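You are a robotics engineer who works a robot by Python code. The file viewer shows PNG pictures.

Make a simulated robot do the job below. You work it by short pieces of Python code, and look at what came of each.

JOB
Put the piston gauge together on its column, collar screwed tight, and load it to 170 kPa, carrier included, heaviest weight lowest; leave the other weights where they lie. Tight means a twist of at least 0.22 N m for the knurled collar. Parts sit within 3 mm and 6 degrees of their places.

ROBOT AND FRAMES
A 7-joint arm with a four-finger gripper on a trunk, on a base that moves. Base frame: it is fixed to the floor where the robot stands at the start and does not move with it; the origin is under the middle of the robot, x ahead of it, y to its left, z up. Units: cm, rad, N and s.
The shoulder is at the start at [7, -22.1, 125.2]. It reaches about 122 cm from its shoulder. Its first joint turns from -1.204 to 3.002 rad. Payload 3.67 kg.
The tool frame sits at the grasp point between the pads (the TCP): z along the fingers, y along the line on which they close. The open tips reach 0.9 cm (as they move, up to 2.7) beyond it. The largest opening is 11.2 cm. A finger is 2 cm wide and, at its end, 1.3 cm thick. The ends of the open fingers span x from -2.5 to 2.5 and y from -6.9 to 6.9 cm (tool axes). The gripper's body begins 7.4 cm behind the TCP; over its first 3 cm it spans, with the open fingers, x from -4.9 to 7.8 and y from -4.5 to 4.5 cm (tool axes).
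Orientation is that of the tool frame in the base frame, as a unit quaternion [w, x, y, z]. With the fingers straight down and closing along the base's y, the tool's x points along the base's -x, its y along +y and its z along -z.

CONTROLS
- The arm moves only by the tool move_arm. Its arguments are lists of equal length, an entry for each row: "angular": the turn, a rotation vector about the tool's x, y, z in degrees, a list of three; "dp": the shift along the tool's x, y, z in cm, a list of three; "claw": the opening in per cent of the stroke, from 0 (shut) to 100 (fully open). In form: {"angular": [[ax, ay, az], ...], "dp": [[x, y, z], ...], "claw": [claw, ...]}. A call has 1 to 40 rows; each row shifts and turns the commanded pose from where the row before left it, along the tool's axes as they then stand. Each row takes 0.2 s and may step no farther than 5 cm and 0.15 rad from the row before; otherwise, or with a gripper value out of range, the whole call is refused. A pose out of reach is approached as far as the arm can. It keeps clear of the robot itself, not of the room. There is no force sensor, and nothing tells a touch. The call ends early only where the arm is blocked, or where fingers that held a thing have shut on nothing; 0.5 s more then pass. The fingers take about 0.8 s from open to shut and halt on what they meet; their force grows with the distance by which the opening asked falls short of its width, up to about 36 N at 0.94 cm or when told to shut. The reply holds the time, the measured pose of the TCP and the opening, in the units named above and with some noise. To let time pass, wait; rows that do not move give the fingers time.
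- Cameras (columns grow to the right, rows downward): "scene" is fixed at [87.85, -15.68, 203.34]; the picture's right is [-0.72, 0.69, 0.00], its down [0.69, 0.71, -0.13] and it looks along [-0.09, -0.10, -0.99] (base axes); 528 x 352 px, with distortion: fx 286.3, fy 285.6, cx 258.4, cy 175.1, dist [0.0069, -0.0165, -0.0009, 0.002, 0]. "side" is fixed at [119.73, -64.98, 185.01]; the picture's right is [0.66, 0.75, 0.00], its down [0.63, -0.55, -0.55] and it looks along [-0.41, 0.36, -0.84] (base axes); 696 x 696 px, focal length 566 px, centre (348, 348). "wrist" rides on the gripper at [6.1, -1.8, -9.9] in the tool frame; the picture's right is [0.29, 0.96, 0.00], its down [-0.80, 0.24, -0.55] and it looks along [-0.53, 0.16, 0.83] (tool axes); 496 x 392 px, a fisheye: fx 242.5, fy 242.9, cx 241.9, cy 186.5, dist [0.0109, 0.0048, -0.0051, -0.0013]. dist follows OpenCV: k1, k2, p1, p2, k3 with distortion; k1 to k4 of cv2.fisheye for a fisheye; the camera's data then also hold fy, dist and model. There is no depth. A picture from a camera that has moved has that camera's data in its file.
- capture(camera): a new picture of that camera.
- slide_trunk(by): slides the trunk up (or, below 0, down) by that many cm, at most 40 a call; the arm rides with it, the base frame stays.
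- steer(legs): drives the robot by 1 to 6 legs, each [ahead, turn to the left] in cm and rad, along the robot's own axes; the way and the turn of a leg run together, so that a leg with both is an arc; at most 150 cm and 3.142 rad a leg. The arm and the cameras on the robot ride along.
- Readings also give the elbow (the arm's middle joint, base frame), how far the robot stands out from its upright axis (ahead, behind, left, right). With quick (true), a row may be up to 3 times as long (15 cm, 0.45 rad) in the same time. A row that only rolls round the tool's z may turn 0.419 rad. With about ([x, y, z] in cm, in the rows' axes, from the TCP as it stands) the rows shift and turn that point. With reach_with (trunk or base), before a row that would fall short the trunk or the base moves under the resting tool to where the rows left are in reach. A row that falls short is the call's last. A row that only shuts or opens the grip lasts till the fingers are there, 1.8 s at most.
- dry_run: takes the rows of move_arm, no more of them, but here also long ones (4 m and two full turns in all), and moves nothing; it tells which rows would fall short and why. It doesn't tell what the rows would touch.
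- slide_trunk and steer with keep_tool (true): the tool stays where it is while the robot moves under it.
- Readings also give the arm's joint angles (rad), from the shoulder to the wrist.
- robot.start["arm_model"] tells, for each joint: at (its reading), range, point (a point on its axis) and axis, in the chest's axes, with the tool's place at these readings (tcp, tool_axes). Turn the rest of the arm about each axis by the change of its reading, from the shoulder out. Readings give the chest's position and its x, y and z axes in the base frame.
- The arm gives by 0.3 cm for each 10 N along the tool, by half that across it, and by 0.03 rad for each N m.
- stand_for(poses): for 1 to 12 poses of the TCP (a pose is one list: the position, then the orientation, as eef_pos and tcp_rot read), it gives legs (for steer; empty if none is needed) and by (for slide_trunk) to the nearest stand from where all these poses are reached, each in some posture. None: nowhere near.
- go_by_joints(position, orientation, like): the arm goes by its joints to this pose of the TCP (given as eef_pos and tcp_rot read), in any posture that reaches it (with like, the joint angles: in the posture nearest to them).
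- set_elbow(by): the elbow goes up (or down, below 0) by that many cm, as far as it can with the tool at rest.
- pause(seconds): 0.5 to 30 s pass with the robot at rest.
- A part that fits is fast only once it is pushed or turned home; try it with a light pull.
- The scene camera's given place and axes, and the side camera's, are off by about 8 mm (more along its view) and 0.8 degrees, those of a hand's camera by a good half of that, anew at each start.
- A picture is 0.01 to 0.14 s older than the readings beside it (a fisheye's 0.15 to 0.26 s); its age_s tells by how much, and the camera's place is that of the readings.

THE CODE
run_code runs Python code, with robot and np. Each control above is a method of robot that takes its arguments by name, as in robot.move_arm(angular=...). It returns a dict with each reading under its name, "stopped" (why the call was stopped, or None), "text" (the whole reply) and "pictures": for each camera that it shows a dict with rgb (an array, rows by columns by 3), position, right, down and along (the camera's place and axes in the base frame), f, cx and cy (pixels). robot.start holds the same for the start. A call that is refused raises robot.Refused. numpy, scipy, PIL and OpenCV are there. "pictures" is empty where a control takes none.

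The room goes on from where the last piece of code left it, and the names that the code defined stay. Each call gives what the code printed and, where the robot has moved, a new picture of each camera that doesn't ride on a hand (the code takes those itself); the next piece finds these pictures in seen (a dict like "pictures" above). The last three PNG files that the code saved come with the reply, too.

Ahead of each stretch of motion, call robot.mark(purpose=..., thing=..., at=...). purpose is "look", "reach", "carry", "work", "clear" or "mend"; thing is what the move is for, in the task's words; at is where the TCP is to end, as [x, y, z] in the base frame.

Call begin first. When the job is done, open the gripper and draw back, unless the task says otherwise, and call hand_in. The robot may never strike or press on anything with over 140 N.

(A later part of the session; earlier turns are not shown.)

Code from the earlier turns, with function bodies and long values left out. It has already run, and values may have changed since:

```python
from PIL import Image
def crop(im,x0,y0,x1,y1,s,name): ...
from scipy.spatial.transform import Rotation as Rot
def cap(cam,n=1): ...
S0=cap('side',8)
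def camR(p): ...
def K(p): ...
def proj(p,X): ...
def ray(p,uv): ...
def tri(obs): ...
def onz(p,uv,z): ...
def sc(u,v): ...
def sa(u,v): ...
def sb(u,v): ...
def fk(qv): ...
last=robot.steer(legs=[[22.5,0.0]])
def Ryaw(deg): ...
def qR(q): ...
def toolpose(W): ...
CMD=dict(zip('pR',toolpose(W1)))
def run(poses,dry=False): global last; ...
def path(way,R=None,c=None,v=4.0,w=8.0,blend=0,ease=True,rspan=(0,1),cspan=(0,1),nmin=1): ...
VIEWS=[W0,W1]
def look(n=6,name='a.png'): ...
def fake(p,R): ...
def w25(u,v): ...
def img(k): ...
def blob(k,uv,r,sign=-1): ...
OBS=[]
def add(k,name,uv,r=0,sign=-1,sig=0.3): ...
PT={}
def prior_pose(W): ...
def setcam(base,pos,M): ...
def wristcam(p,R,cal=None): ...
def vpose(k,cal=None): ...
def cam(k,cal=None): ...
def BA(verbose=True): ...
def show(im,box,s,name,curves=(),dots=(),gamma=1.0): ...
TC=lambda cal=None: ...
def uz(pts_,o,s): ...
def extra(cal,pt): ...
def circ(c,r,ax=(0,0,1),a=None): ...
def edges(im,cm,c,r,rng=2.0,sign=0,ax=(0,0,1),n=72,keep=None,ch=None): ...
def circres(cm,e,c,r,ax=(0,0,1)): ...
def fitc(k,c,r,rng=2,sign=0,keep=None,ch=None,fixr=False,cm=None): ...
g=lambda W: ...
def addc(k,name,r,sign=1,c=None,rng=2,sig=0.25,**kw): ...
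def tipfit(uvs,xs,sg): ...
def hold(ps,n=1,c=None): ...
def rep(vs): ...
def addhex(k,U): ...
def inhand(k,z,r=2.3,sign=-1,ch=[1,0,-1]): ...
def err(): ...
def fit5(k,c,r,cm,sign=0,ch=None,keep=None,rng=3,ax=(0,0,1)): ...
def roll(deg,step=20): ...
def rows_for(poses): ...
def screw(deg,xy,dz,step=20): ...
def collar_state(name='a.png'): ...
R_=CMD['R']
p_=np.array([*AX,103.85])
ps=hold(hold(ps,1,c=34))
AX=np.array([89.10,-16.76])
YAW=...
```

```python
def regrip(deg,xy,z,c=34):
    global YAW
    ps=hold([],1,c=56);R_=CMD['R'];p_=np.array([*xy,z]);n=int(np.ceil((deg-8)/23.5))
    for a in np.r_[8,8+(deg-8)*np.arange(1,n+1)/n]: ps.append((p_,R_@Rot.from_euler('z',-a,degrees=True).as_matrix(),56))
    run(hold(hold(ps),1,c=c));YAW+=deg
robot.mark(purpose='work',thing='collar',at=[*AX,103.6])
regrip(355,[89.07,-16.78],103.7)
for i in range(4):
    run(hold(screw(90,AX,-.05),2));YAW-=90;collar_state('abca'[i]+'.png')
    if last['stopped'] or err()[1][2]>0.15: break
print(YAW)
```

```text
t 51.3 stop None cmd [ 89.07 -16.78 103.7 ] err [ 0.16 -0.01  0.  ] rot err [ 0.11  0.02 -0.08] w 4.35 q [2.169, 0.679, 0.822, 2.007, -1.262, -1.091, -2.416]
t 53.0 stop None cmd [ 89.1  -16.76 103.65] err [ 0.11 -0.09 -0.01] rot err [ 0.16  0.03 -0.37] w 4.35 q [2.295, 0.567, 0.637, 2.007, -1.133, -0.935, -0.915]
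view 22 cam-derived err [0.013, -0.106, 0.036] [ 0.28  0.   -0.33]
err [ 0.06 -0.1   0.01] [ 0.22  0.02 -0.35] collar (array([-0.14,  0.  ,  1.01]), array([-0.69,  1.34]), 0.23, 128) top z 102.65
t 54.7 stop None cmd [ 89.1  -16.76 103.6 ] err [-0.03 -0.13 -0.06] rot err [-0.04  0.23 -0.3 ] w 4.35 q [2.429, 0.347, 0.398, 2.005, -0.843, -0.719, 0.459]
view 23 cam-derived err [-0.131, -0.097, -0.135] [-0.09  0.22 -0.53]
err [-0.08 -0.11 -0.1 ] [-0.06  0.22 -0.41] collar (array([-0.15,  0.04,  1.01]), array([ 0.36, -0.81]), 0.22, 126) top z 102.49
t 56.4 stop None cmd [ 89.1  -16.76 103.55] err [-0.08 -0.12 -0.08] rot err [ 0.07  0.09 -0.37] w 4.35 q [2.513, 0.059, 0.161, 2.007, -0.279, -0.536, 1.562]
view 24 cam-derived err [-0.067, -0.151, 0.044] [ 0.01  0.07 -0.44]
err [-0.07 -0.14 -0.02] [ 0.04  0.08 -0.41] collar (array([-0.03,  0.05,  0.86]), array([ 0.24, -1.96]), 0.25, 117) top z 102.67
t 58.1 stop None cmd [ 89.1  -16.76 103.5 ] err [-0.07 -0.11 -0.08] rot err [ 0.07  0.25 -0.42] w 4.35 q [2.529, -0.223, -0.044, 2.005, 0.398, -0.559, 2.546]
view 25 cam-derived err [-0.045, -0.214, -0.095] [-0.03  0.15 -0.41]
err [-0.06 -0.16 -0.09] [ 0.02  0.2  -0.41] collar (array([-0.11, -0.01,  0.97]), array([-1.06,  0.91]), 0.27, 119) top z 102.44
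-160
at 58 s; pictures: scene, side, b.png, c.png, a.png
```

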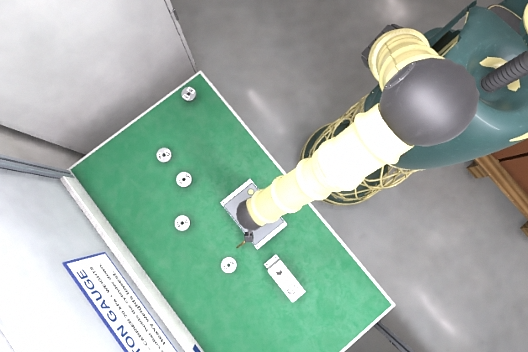

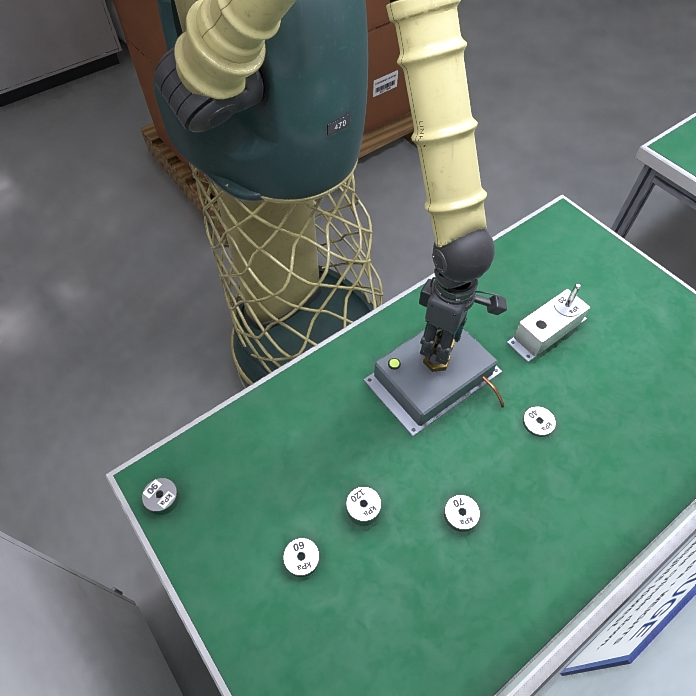

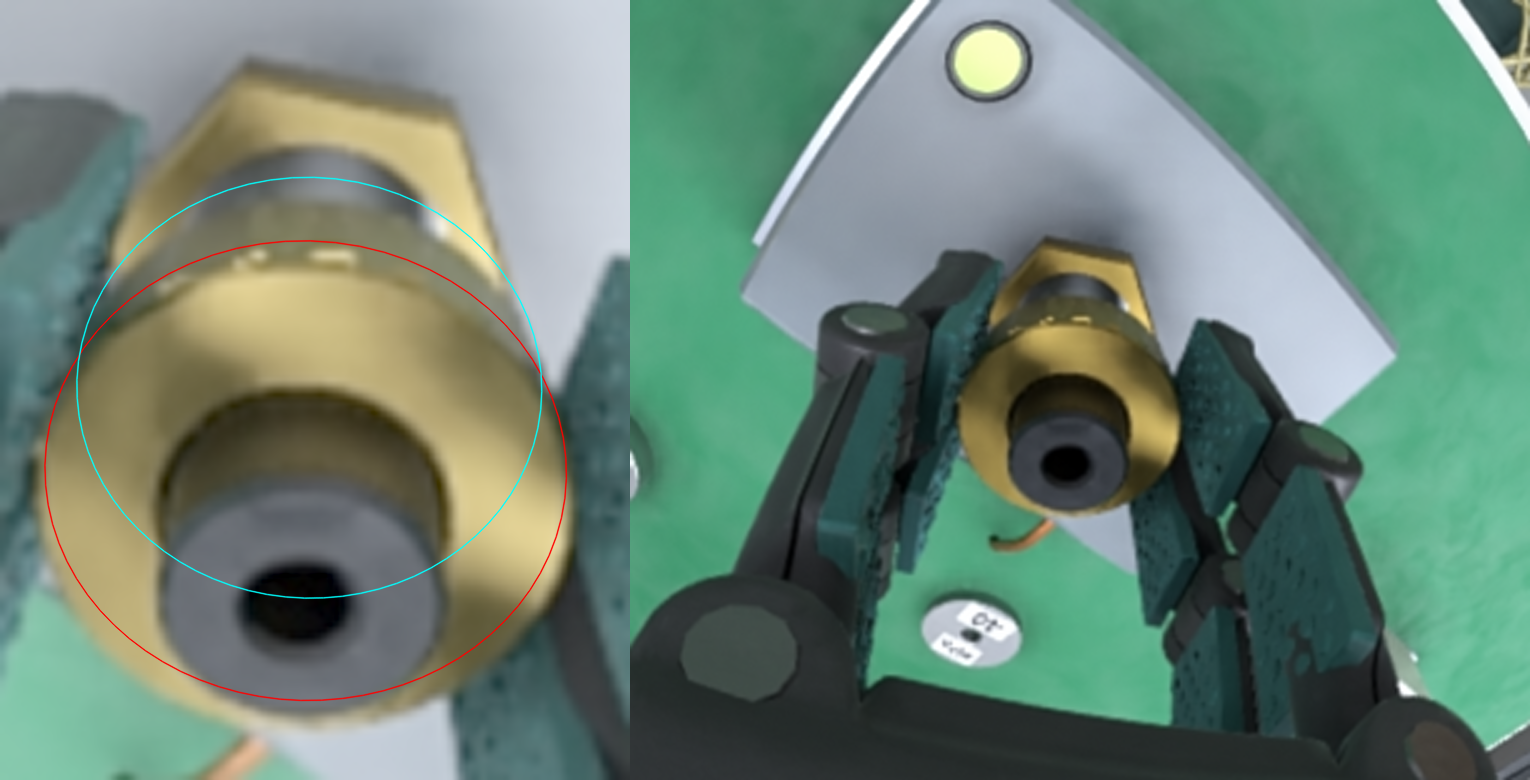

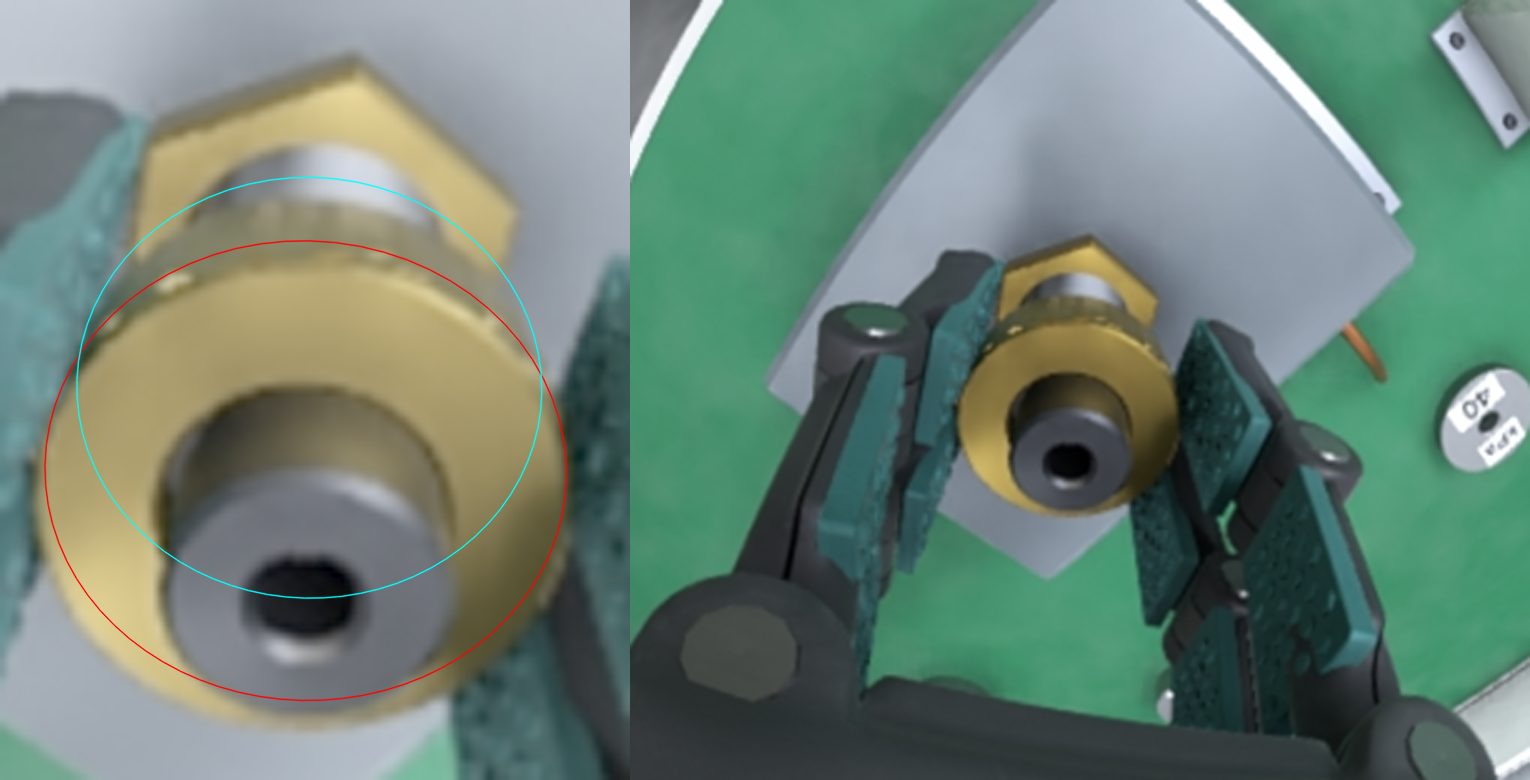

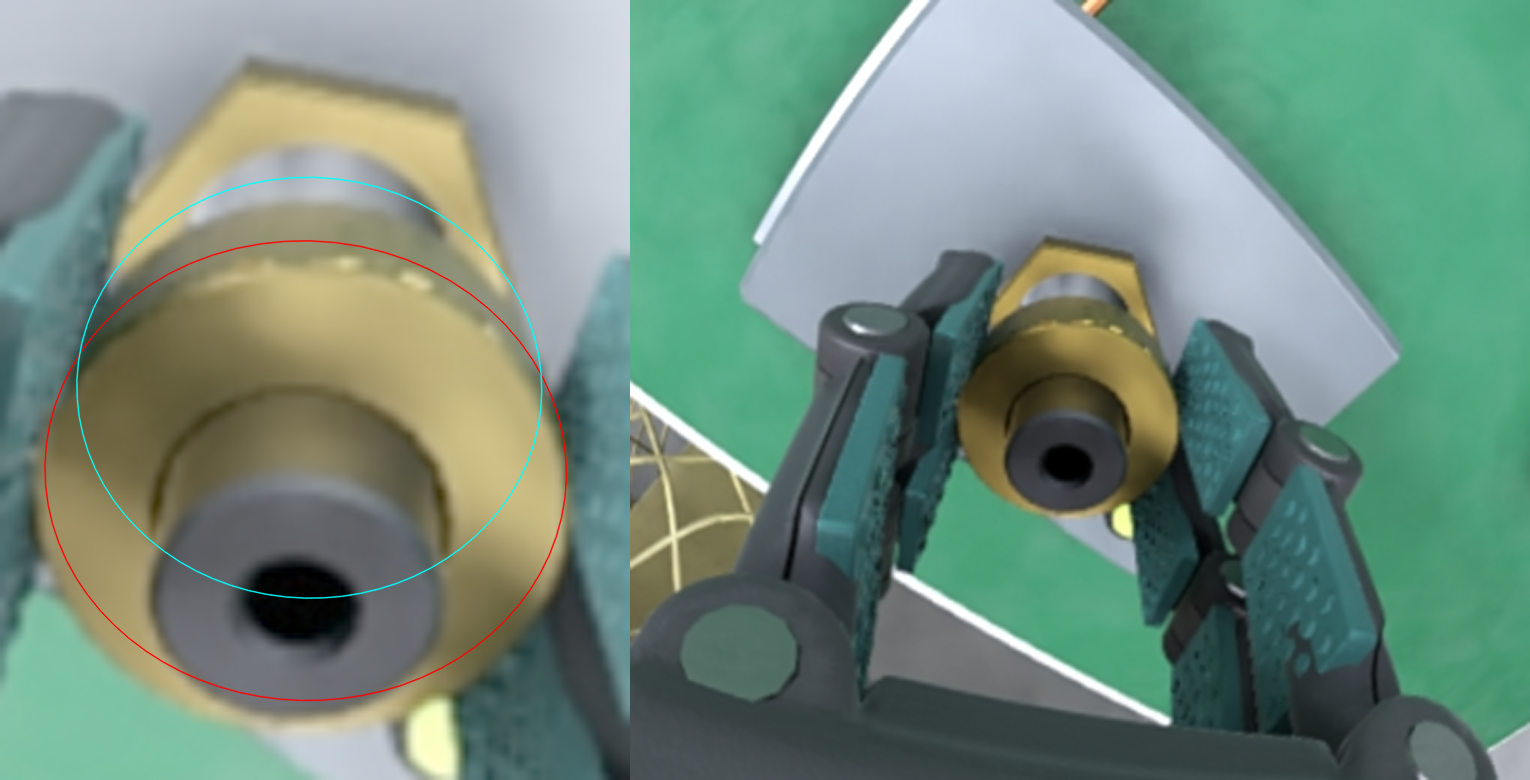

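```python
robot.mark(purpose='work',thing='collar',at=[*AX,103.4])
regrip(330,[89.07,-16.76],103.5)
for i in range(5):
    run(hold(screw(66,AX,-.035),2));YAW-=66;collar_state('a.png')
    if last['stopped'] or err()[1][2]>-0.05: break
print(YAW)
```

```text
t 62.5 stop None cmd [ 89.07 -16.76 103.5 ] err [-0.04 -0.11 -0.02] rot err [-0.22  0.13 -0.21] w 4.35 q [2.208, 0.646, 0.764, 2.007, -1.23, -1.047, -1.906]
t 64.0 stop None cmd [ 89.1  -16.76 103.47] err [-0.01 -0.12 -0.09] rot err [ 0.07  0.09 -0.35] w 4.35 q [2.295, 0.56, 0.632, 2.007, -1.131, -0.934, -0.808]
view 26 cam-derived err [-0.166, -0.099, -0.075] [ 0.03  0.12 -0.37]
err [-0.09 -0.11 -0.08] [ 0.05  0.11 -0.36] collar (array([-0.18,  0.02,  0.97]), array([ 1.06, -0.5 ]), 0.22, 130) top z 102.41
t 65.4 stop None cmd [ 89.1  -16.76 103.43] err [-0.01  0.   -0.19] rot err [ 0.11  0.04 -0.08] w 4.35 q [2.396, 0.41, 0.457, 2.009, -0.944, -0.764, 0.218]
view 27 cam-derived err [-0.058, -0.111, -0.014] [ 0.12 -0.07 -0.28]
err [-0.03 -0.06 -0.1 ] [ 0.12 -0.02 -0.18] collar (array([-0.08,  0.05,  0.84]), array([ 0.81, -0.66]), 0.21, 128) top z 102.49
t 66.6 stop None cmd [ 89.1  -16.76 103.4 ] err [-0.05 -0.02 -0.15] rot err [-0.06  0.25  0.23] w 4.34 q [2.478, 0.202, 0.272, 2.007, -0.597, -0.604, 1.087]
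view 28 cam-derived err [0.119, -0.147, -0.005] [0.15 0.15 0.24]
err [ 0.03 -0.08 -0.07] [0.05 0.2  0.23] collar (array([-0.13,  0.03,  0.82]), array([ 1.28, -0.57]), 0.19, 139) top z 102.5
-28
at 67 s; pictures: scene, side, a.png
```

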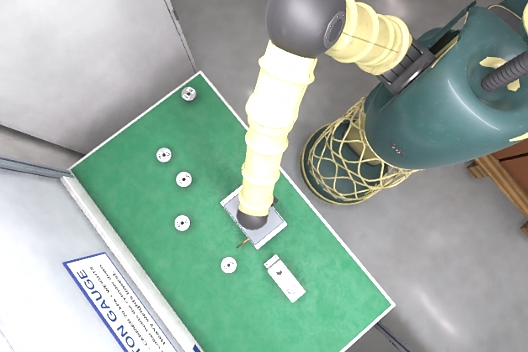

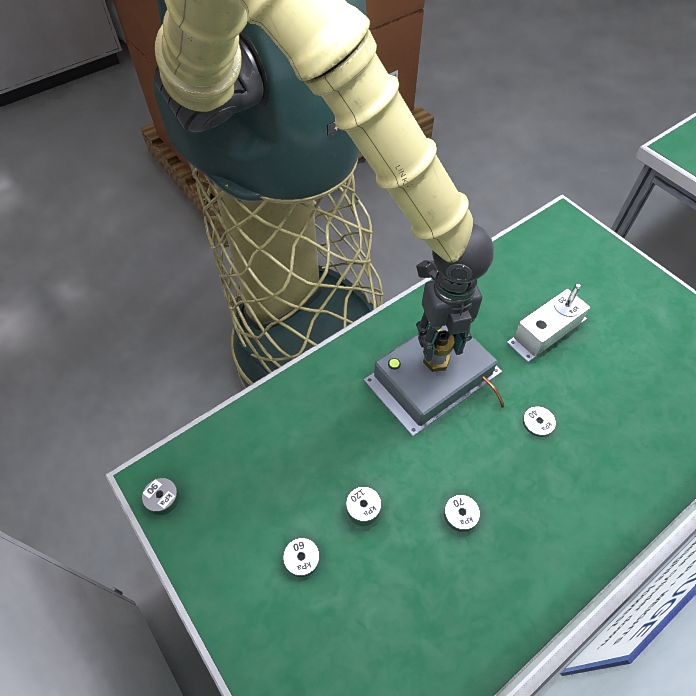

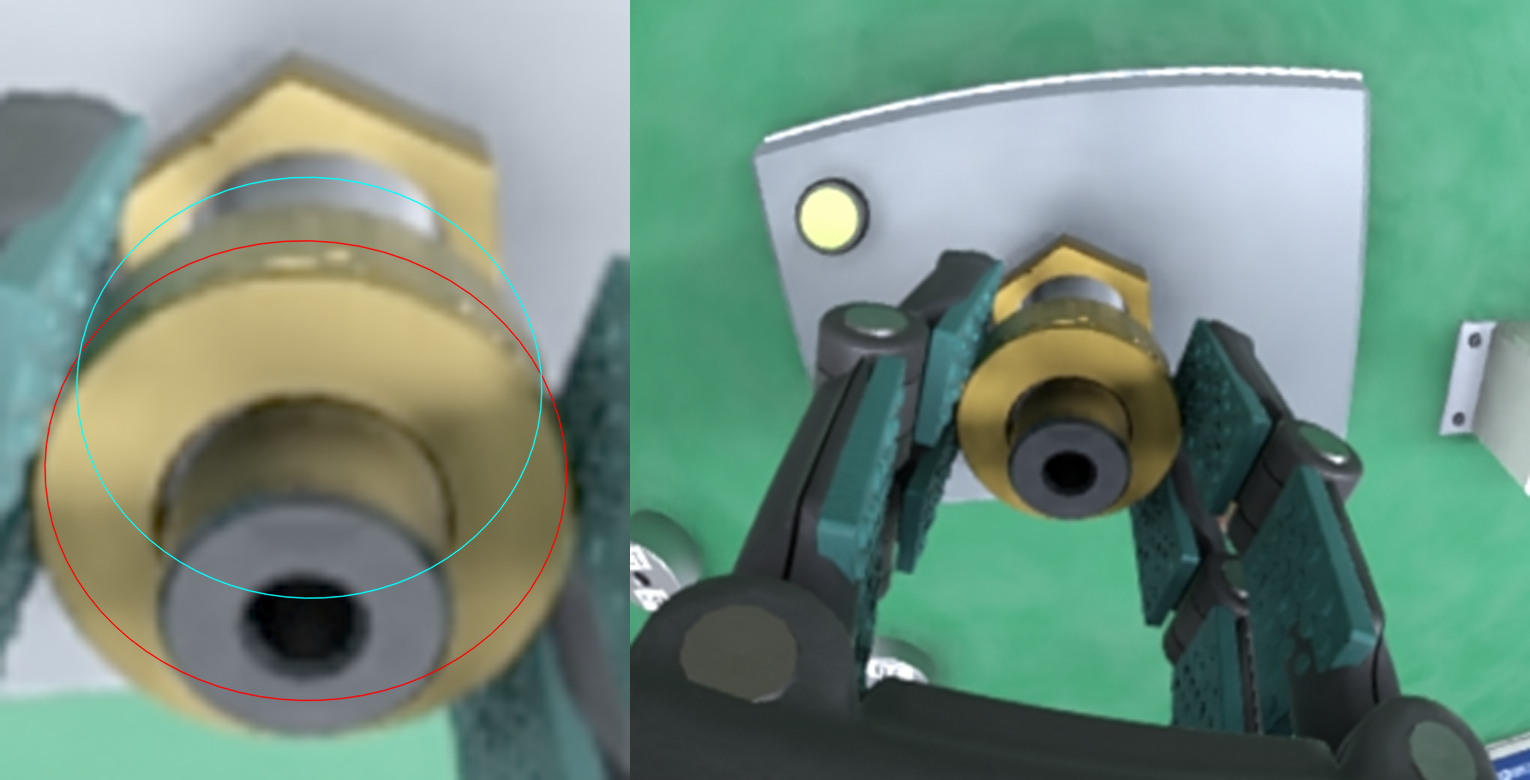

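```python
robot.mark(purpose='work',thing='collar',at=[*AX,103.4])
CMD['c']=30.5
run(roll(16,step=4));YAW-=16;collar_state('a.png')
```

```text
t 67.7 stop None cmd [ 89.1  -16.76 103.4 ] err [-0.05 -0.02 -0.13] rot err [0.04 0.11 2.31] w 4.4 q [2.489, 0.161, 0.239, 2.007, -0.518, -0.578, 1.265]
view 29 cam-derived err [0.04, -0.065, 0.069] [-0.1   0.01  2.37]
err [-0.   -0.04 -0.03] [-0.03  0.06  2.34] collar (array([-0.12,  0.01,  0.87]), array([ 0.93, -0.22]), 0.23, 133) top z 102.5
at 68 s; pictures: scene, side, a.png
```

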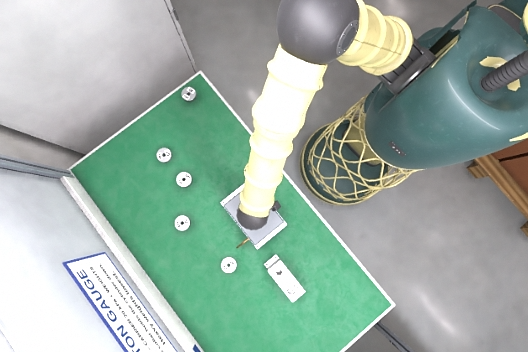

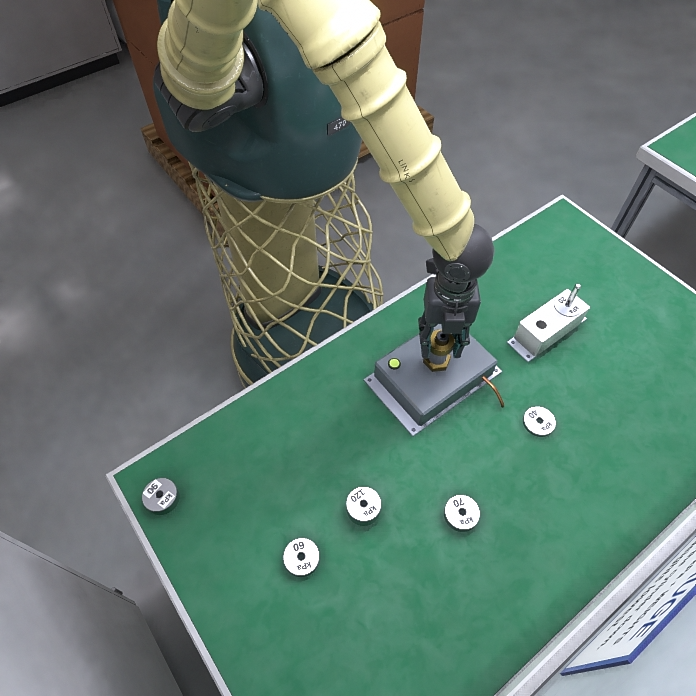

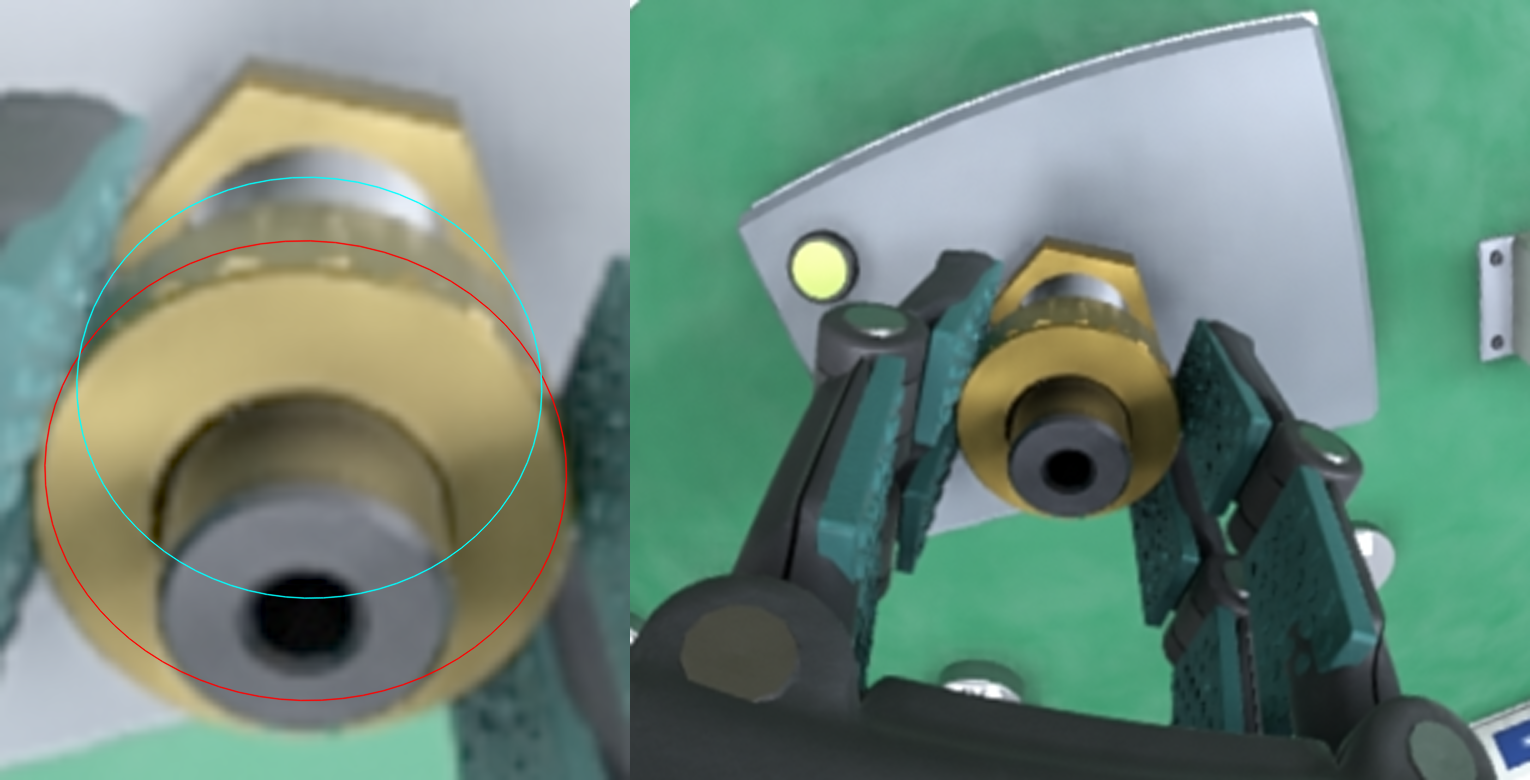

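```python
robot.mark(purpose='work',thing='collar',at=[*AX,103.75])
run(hold(path([[*AX,103.75]],v=.4)));collar_state('a.png')
if err()[0][2]<-0.17:
    robot.mark(purpose='clear',thing='collar',at=[*AX,103.75])
    run(hold(hold([],1,c=56)));collar_state('b.png');VIEWS[-1]['contact']=False
```

```text
t 68.2 stop None cmd [ 89.1  -16.76 103.75] err [-0.05 -0.02 -0.48] rot err [-0.02  0.26  2.06] w 4.4 q [2.489, 0.161, 0.239, 2.007, -0.513, -0.579, 1.269]
view 30 cam-derived err [-0.093, -0.149, -0.252] [-0.04  0.14  1.92]
err [-0.07 -0.08 -0.37] [-0.03  0.2   1.99] collar (array([-0.03,  0.03,  0.72]), array([ 2.13, -2.36]), 0.29, 128) top z 102.66
t 69.0 stop None cmd [ 89.1  -16.76 103.75] err [ 0.12  0.09 -0.09] rot err [-0.06  0.15 -0.05] w 6.32 q [2.496, 0.155, 0.237, 2.004, -0.497, -0.585, 1.29]
view 31 cam-derived err [0.122, 0.036, 0.064] [-0.15  0.24 -0.05]
err [ 0.12  0.06 -0.01] [-0.11  0.2  -0.05] collar (array([-0.11, -0.2 ,  1.22]), array([ 1.34, -2.49]), 0.23, 128) top z 102.51
at 69 s; pictures: scene, side, a.png, b.png
```

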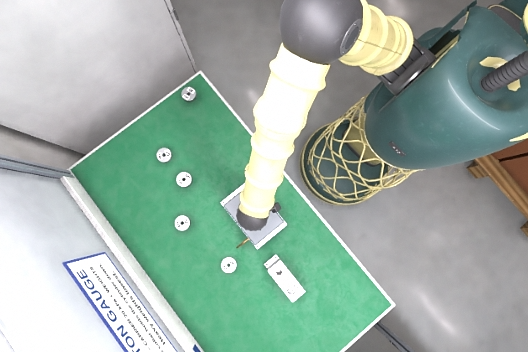

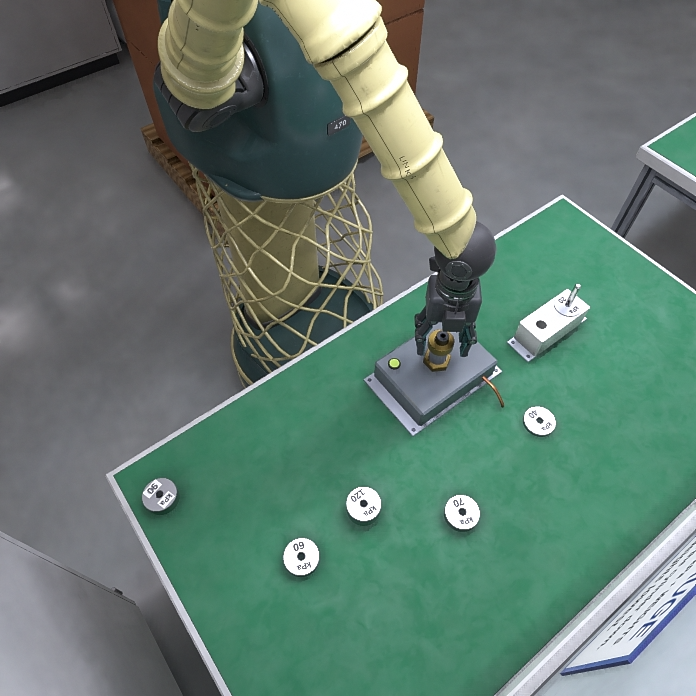

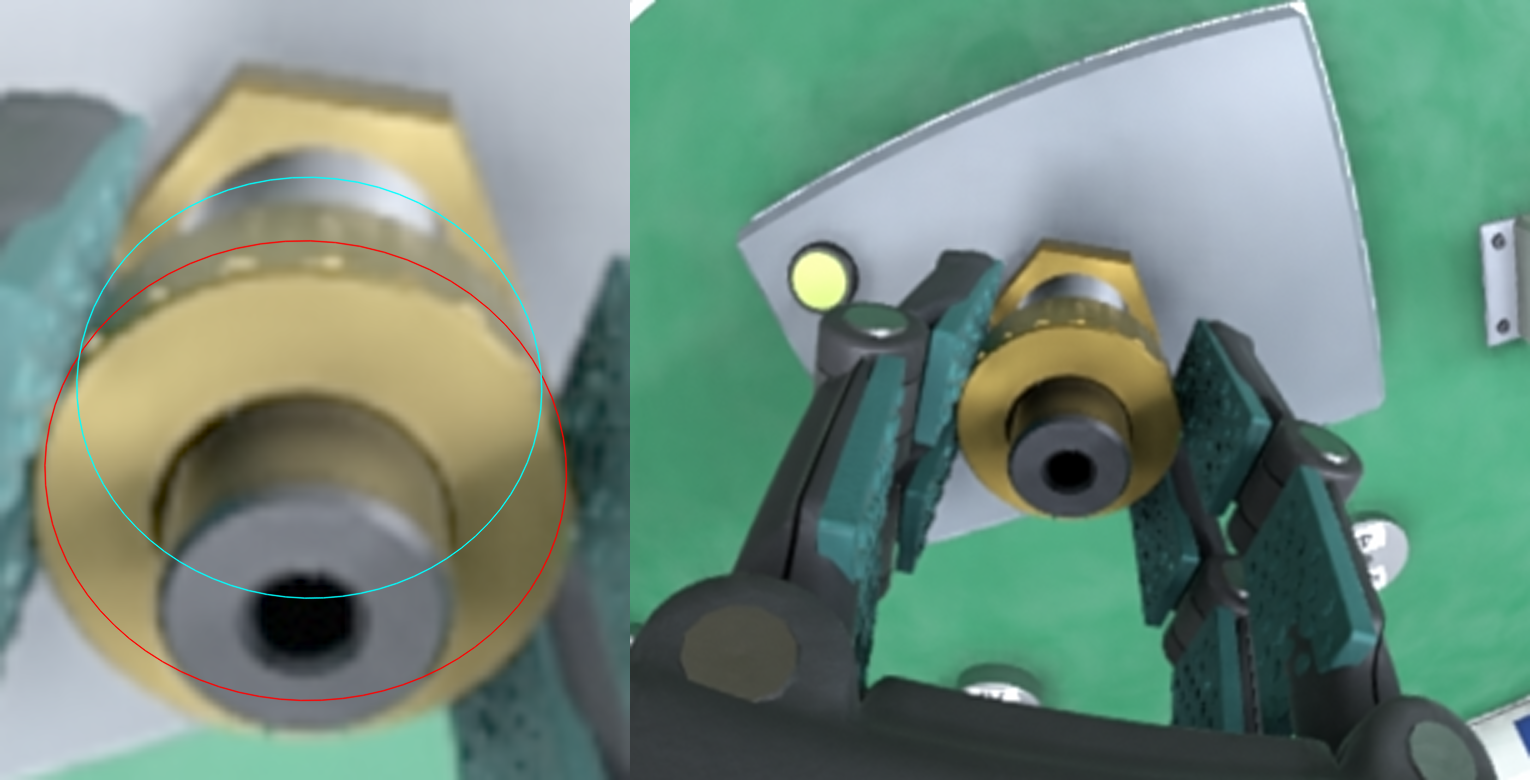

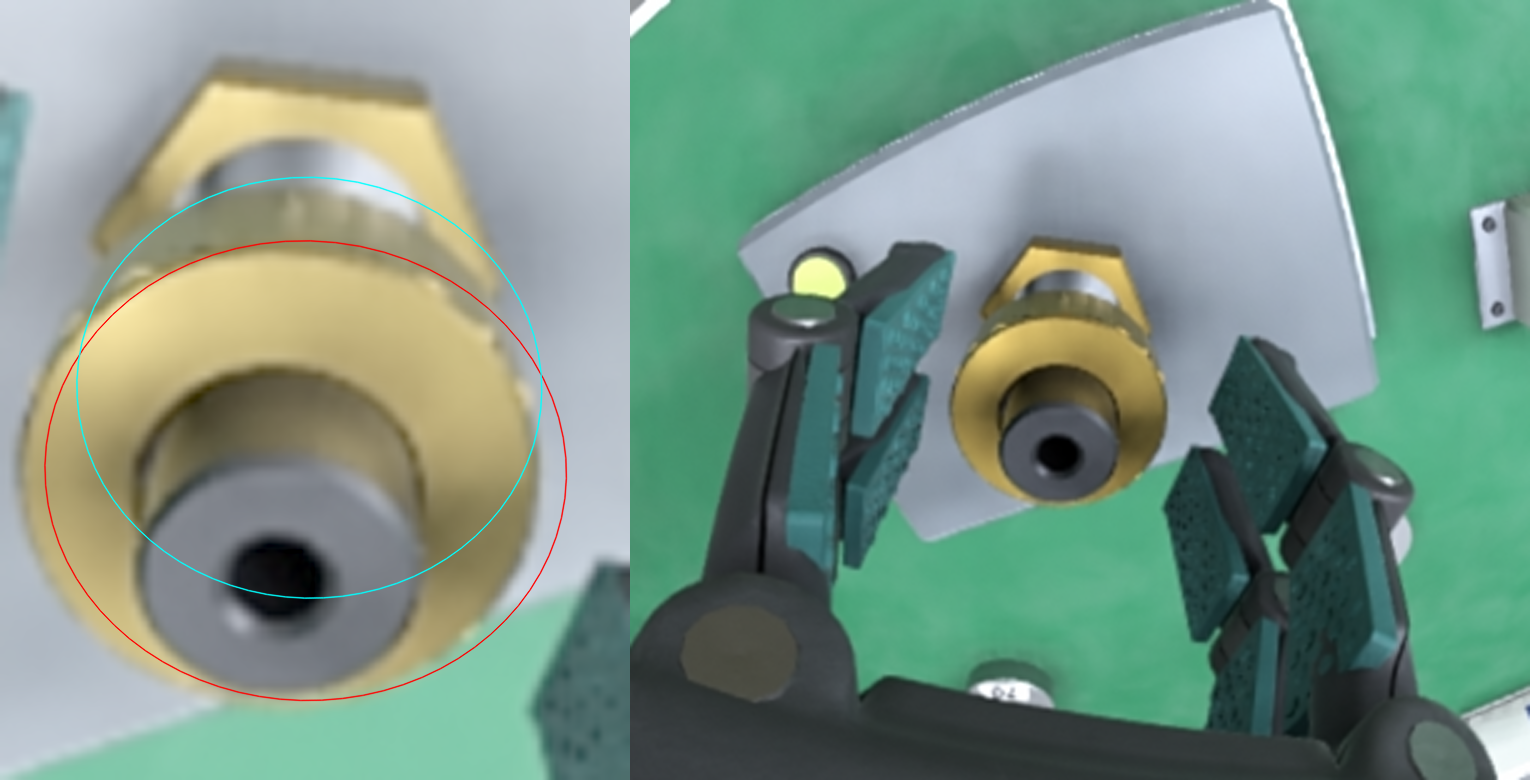

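```python
robot.mark(purpose='reach',thing='piston with carrier',at=[99,12,101.5])
run(hold(path([[89.1,-16.76,110.5],[98.95,12.0,110],[98.95,12.0,106]],R=Ryaw(0),c=32,v=4.5,blend=4,rspan=(.08,.9),cspan=(.25,.8))));look(name='a.png');kP=len(VIEWS)-1
S32=cap('side',8);show(S32['f32'],(410,310,480,380),12,'c.png',gamma=.8);
for n in ['stem','rs1','rs2','r3','r4','w40']: print(n,proj(cam(kP),PT[n])*2.5)
show(VIEWS[kP]['f32'],(180,50,300,170),8,'b.png');
```

```text
t 72.2 stop None cmd [ 98.95  12.   106.  ] err [0.29 0.06 0.17] rot err [ 0.11 -0.   -0.23] w 3.72 q [2.251, -0.072, 0.632, 1.513, -0.564, -0.902, 0.85]
view 32 cam-derived err [0.257, -0.042, 0.34] [ 0.32  0.01 -0.25]
stem [[614.38 301.65]]
rs1 [[366.25  90.74]]
rs2 [[342.   182.67]]
r3 [[731.42 200.51]]
r4 [[662.52 352.63]]
w40 [[158.33 354.65]]
at 72 s; pictures: scene, side, a.png, c.png, b.png
```

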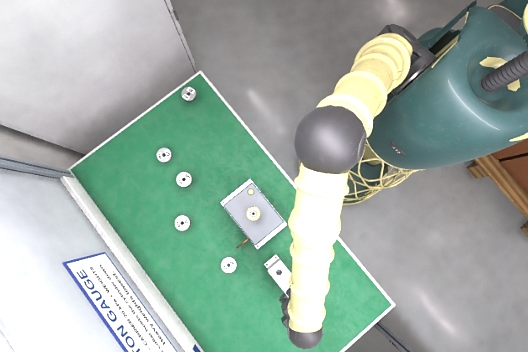

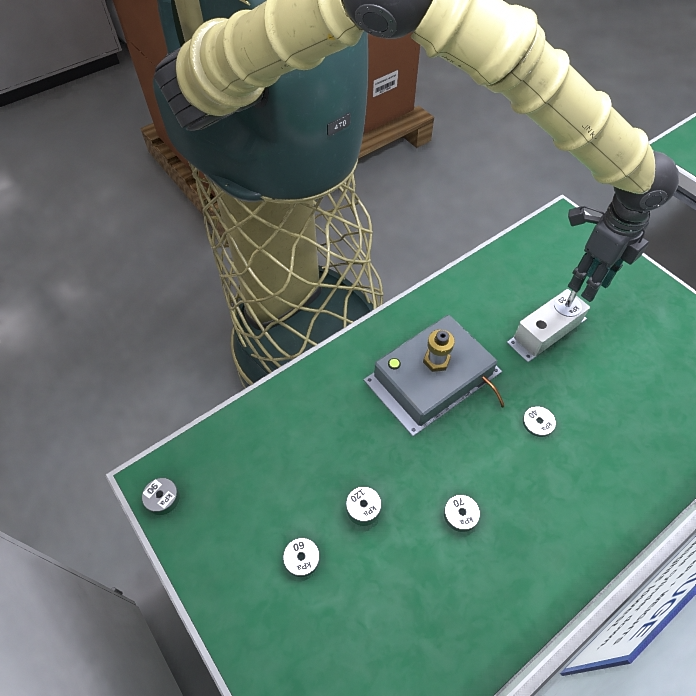

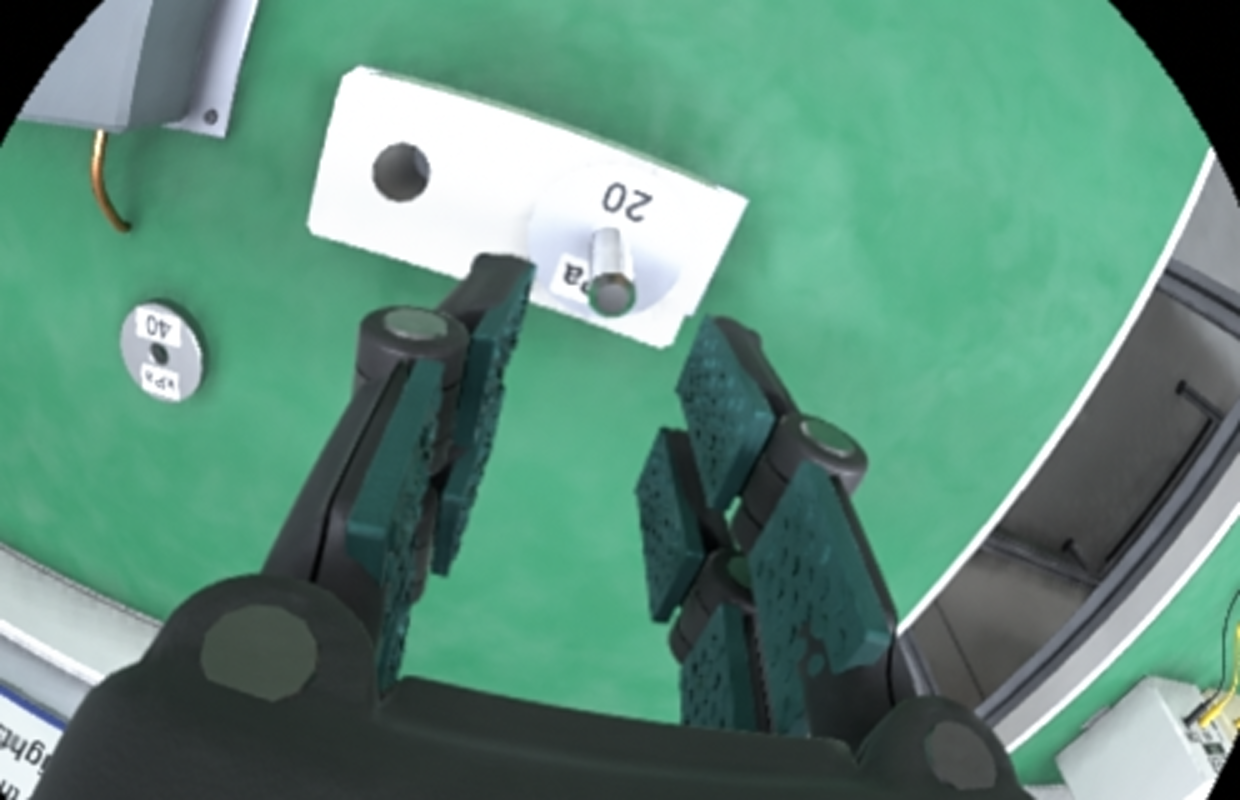

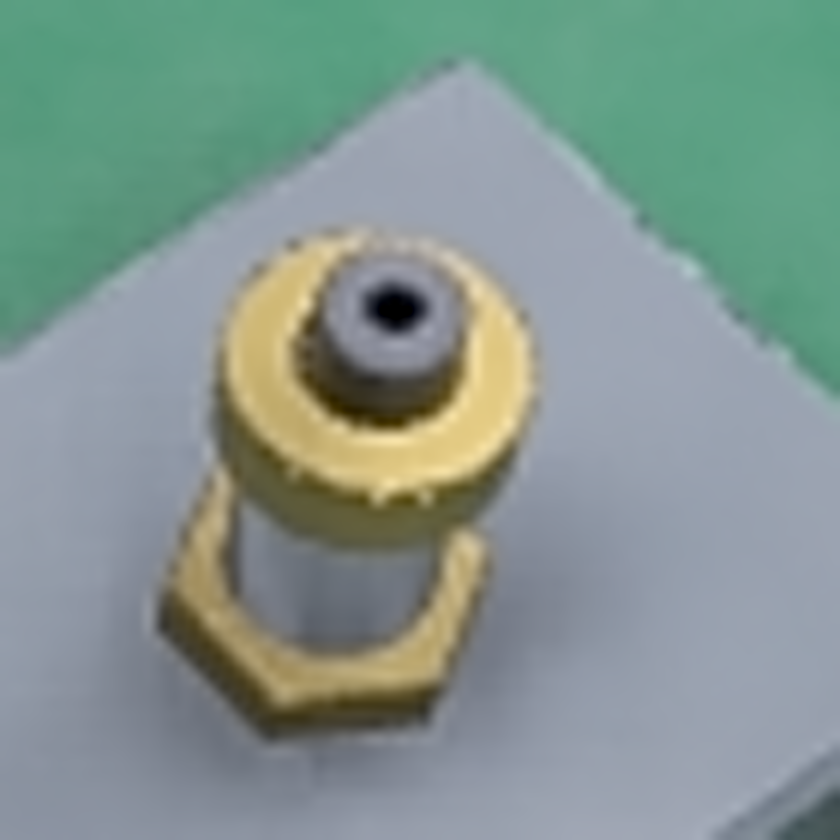

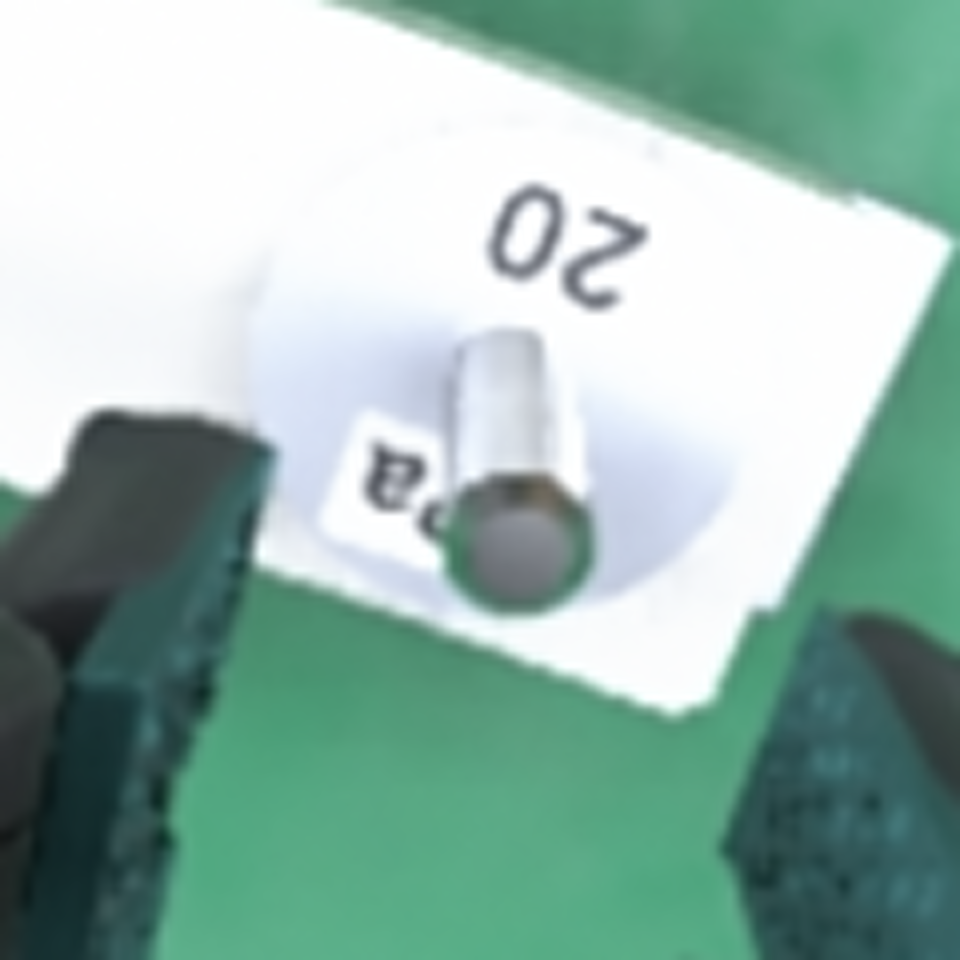

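```python
E=[]
for k,W in enumerate(VIEWS):
    if 'cmd' not in W: continue
    p,R=toolpose(W);p2,R2=np.array(W['st']['eef_pos']),qR(W['st']['tcp_rot']);Rc=W['cmd']['R']
    e=(Rot.from_matrix(Rc.T@R).as_rotvec(degrees=True)+Rot.from_matrix(Rc.T@R2).as_rotvec(degrees=True))/2
    print(k,W.get('contact'),(p+p2)/2-W['cmd']['p'],e,Rc.T@(p-p2));E.append(np.r_[e,Rc.T@(p-p2)])
print(np.median(E,0),np.std(E,0))
for k in (31,32): VIEWS[k]['contact']=True;VIEWS[k].pop('pp',None)
add(32,'stem',uz((521,552),(180,50),8));addc(32,'w40',2.87,sign=-1,ch=[1,0,1],rng=3)
add(32,'s3',w25(210,117),4.5);add('S','s3',sa(730,551),2.5)
PT['rh']=np.array([96.9,4.45,95.5]);addc(32,'rh',1.07,sign=1,rng=4);addc(11,'rh',1.07,sign=1,rng=4)
S0old=S0['f32'];S0['f32']=S32['f32']
addc('S','rh',1.07,sign=1);PT['bore']=np.array([89.1,-16.85,104.05]);addc('S','bore',.45,sign=1)
S0['f32']=S0old
def wc(u,v): return uz((u-630,v),(60,0),2.5)
add(31,'rs1',wc(1489,224),4.5);add(31,'rs2',wc(1498,309),4.5);addhex(31,uz([(212,80),(430,105),(93,250)],(185,85),6))
addc(31,'bore',1.1,sign=0,rng=3,sig=.5,keep=lambda u,n:n[:,1]>-.3)
BA(False);rep([31,32])
for n in ['stem','rh','bore','col']: print(n,PT[n],[(o[0],proj(cam(o[0]),PT[n])[0]-o[2]) for o in OBS if o[1]==n])
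bs=[]
for k in range(18,32):
    f=fitc(k,PT['bore']-[0,0,.05],1.1,sign=0,rng=3.5,keep=lambda u,n:n[:,1]>-.3,fixr=True);bs.append(f[0]);print(k,f)
print(np.mean(bs,0))
```

```text
2 None [-0.08 -0.11  0.11] [-0.08 -0.09 -0.05] [ 0.06 -0.03  0.01]
3 None [ 0.01  0.05 -0.04] [ 0.1  -0.02 -0.06] [0.09 0.08 0.03]
4 None [ 0.06  0.05 -0.14] [-0.17 -0.02  0.03] [ 0.05 -0.06 -0.05]
5 None [0.16 0.08 0.07] [-0.04  0.    0.11] [ 0.02  0.13 -0.07]
6 None [ 0.13 -0.03  0.11] [-0.11 -0.04  0.08] [-0.02  0.05 -0.01]
7 None [ 0.11 -0.19 -0.06] [-0.11 -0.01  0.08] [-0.11 -0.03 -0.08]
8 True [-0.04 -0.05  0.24] [-0.06 -0.01  0.03] [ 0.25  0.09 -0.01]
9 None [ 0.07  0.09 -0.04] [-0.1   0.1   0.07] [ 0.09  0.13 -0.  ]
10 None [0.02 0.06 0.02] [-0.1   0.1   0.01] [0.09 0.12 0.02]
11 None [-0.06 -0.15 -0.03] [-0.23  0.01 -0.18] [ 0.    0.01 -0.1 ]
12 True [-0.02 -0.11  0.06] [ 0.08  0.08 -0.05] [-0.02 -0.    0.01]
13 True [-0.08 -0.15  0.07] [0.05 0.05 0.02] [ 0.01 -0.11 -0.15]
14 True [-0.07 -0.17  0.3 ] [-0.18  0.07  0.12] [ 0.03 -0.05  0.07]
15 True [-0.08 -0.08  0.06] [-0.41  0.16 -0.05] [ 0.04  0.18 -0.17]
16 True [-0.06 -0.13  0.14] [ 0.33 -0.05  0.18] [ 0.07  0.09 -0.19]
17 True [-0.06 -0.06  0.05] [-0.13 -0.07  0.29] [-0.    0.01  0.  ]
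18 True [ 0.01 -0.01  0.1 ] [-0.03  0.18 -0.23] [ 0.06 -0.09  0.12]
19 True [-0.08 -0.16  0.06] [-0.06 -0.07  0.2 ] [ 0.07 -0.09 -0.  ]
20 True [-0.02 -0.03  0.01] [-0.01 -0.21  0.32] [-0.09 -0.16 -0.08]
21 True [ 0.04 -0.11 -0.03] [0.22 0.14 0.43] [-0.17  0.06 -0.01]
22 True [ 0.06 -0.1   0.01] [ 0.06 -0.21  0.35] [-0.02  0.1  -0.05]
23 True [-0.08 -0.11 -0.1 ] [-0.02  0.23  0.41] [0.08 0.07 0.08]
24 True [-0.07 -0.14 -0.02] [0.06 0.06 0.41] [-0.03  0.   -0.12]
25 True [-0.06 -0.16 -0.09] [ 0.09 -0.18  0.41] [-0.01  0.11  0.01]
26 True [-0.09 -0.11 -0.08] [-0.09 -0.08  0.36] [-0.06  0.15 -0.02]
27 True [-0.03 -0.06 -0.1 ] [-0.08 -0.09  0.18] [ 0.11 -0.06 -0.18]
28 True [ 0.03 -0.08 -0.07] [ 0.05  0.2  -0.23] [-0.21 -0.03 -0.14]
29 True [-0.   -0.04 -0.03] [ 0.06  0.02 -2.34] [-0.1   0.03 -0.19]
30 True [-0.07 -0.08 -0.37] [ 0.16  0.12 -1.99] [-0.06 -0.12 -0.23]
31 False [ 0.12  0.06 -0.01] [0.21 0.07 0.05] [-0.04 -0.04 -0.15]
32 None [0.27 0.01 0.25] [-0.22  0.    0.24] [ 0.03 -0.1  -0.17]
[-0.04  0.    0.08  0.01  0.01 -0.05] [0.15 0.11 0.59 0.09 0.09 0.09]
32 w40 [109.08  -9.46  90.87] 2.883 0.19 70
moved S s3 [-3.03 -0.97]
32 rh [96.89  4.52 95.5 ] 1.033 0.1 72
11 rh [96.89  4.54 95.5 ] 1.01 0.09 72
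S rh [96.9   4.54 95.5 ] 1.017 0.1 72
S bore [ 89.18 -16.82 104.05] 0.439 0.11 72
31 bore [ 89.05 -16.81 104.05] 1.132 0.11 42
cost 53.11398006839928 n 173 wrist [-0.12  0.35  0.02] [-0.2   0.1  -0.03] sd [0.02 0.02 0.03] [0.06 0.07 0.06]
31 [-0.02  0.05  0.04] pose [ 89.2  -16.65 103.78] vs cmd [0.1  0.11 0.03] [-0.06  0.18 -0.08]
32 [-0.01  0.    0.03] pose [ 99.22  12.01 106.28] vs cmd [0.27 0.01 0.28] [ 0.2   0.02 -0.26]
stem [ 97.5   12.06 101.95] [(4, array([ 0.1 , -0.06])), ('S', array([-0.01, -0.18])), (1, array([-0.59, -0.17])), (32, array([-0.  ,  0.11]))]
rh [96.88  4.51 95.47] [(32, array([0.01, 0.1 ])), (11, array([0.02, 0.04])), ('S', array([-0.13, -0.07]))]
bore [ 89.11 -16.81 103.95] [('S', array([-0.13,  0.  ])), (31, array([0.13, 0.05]))]
col [ 89.16 -16.82 101.7 ] [('C', array([-0.12,  0.05])), ('S', array([0.2 , 0.21])), (2, array([0.11, 0.11])), (3, array([ 0.07, -0.13]))]
18 (array([ 88.96, -16.79, 103.9 ]), np.float64(1.1), 0.19, 38)
19 (array([ 89.06, -16.7 , 103.9 ]), np.float64(1.1), 0.4, 43)
20 (array([ 89.24, -16.85, 103.9 ]), np.float64(1.1), 0.26, 41)
21 (array([ 89.04, -16.87, 103.9 ]), np.float64(1.1), 0.21, 35)
22 (array([ 89.14, -16.63, 103.9 ]), np.float64(1.1), 0.19, 38)
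23 (array([ 89.12, -16.85, 103.9 ]), np.float64(1.1), 0.23, 40)
24 (array([ 89.09, -16.99, 103.9 ]), np.float64(1.1), 0.19, 39)
25 (array([ 88.96, -16.89, 103.9 ]), np.float64(1.1), 0.23, 40)
26 (array([ 89.03, -16.72, 103.9 ]), np.float64(1.1), 0.38, 41)
27 (array([ 89.16, -16.71, 103.9 ]), np.float64(1.1), 0.21, 38)
28 (array([ 89.28, -16.88, 103.9 ]), np.float64(1.1), 0.26, 42)
29 (array([ 89.26, -16.83, 103.9 ]), np.float64(1.1), 0.4, 40)
30 (array([ 89.19, -16.91, 103.9 ]), np.float64(1.1), 0.44, 41)
31 (array([ 89.15, -16.89, 103.9 ]), np.float64(1.1), 0.23, 39)
[ 89.12 -16.82 103.9 ]
at 72 s; pictures: none, as the robot has not moved
```

```python
OBS[:]=[o for o in OBS if not(o[0]=='S' and o[1]=='s3')]
robot.mark(purpose='reach',thing='piston with carrier',at=[98.8,12.04,100.9])
run(hold(hold(path([[98.8,12.04,100.9]],v=2),1,c=0)));look(name='a.png');kP=len(VIEWS)-1;VIEWS[kP]['contact']=True
S_=cap('side',6);show(S_['f32'],(530,250,620,340),10,'c.png',gamma=.8);
show(VIEWS[kP]['f32'],(180,50,300,190),8,'b.png');
```

```text
t 74.8 stop None cmd [ 98.8   12.04 100.9 ] err [0.1  0.14 0.12] rot err [ 0.11  0.11 -0.23] w 1.19 q [2.201, -0.103, 0.595, 1.518, -0.572, -0.834, 0.859]
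view 33 cam-derived err [0.194, 0.125, 0.169] [ 0.23  0.08 -0.23]
at 75 s; pictures: scene, side, a.png, c.png, b.png
```

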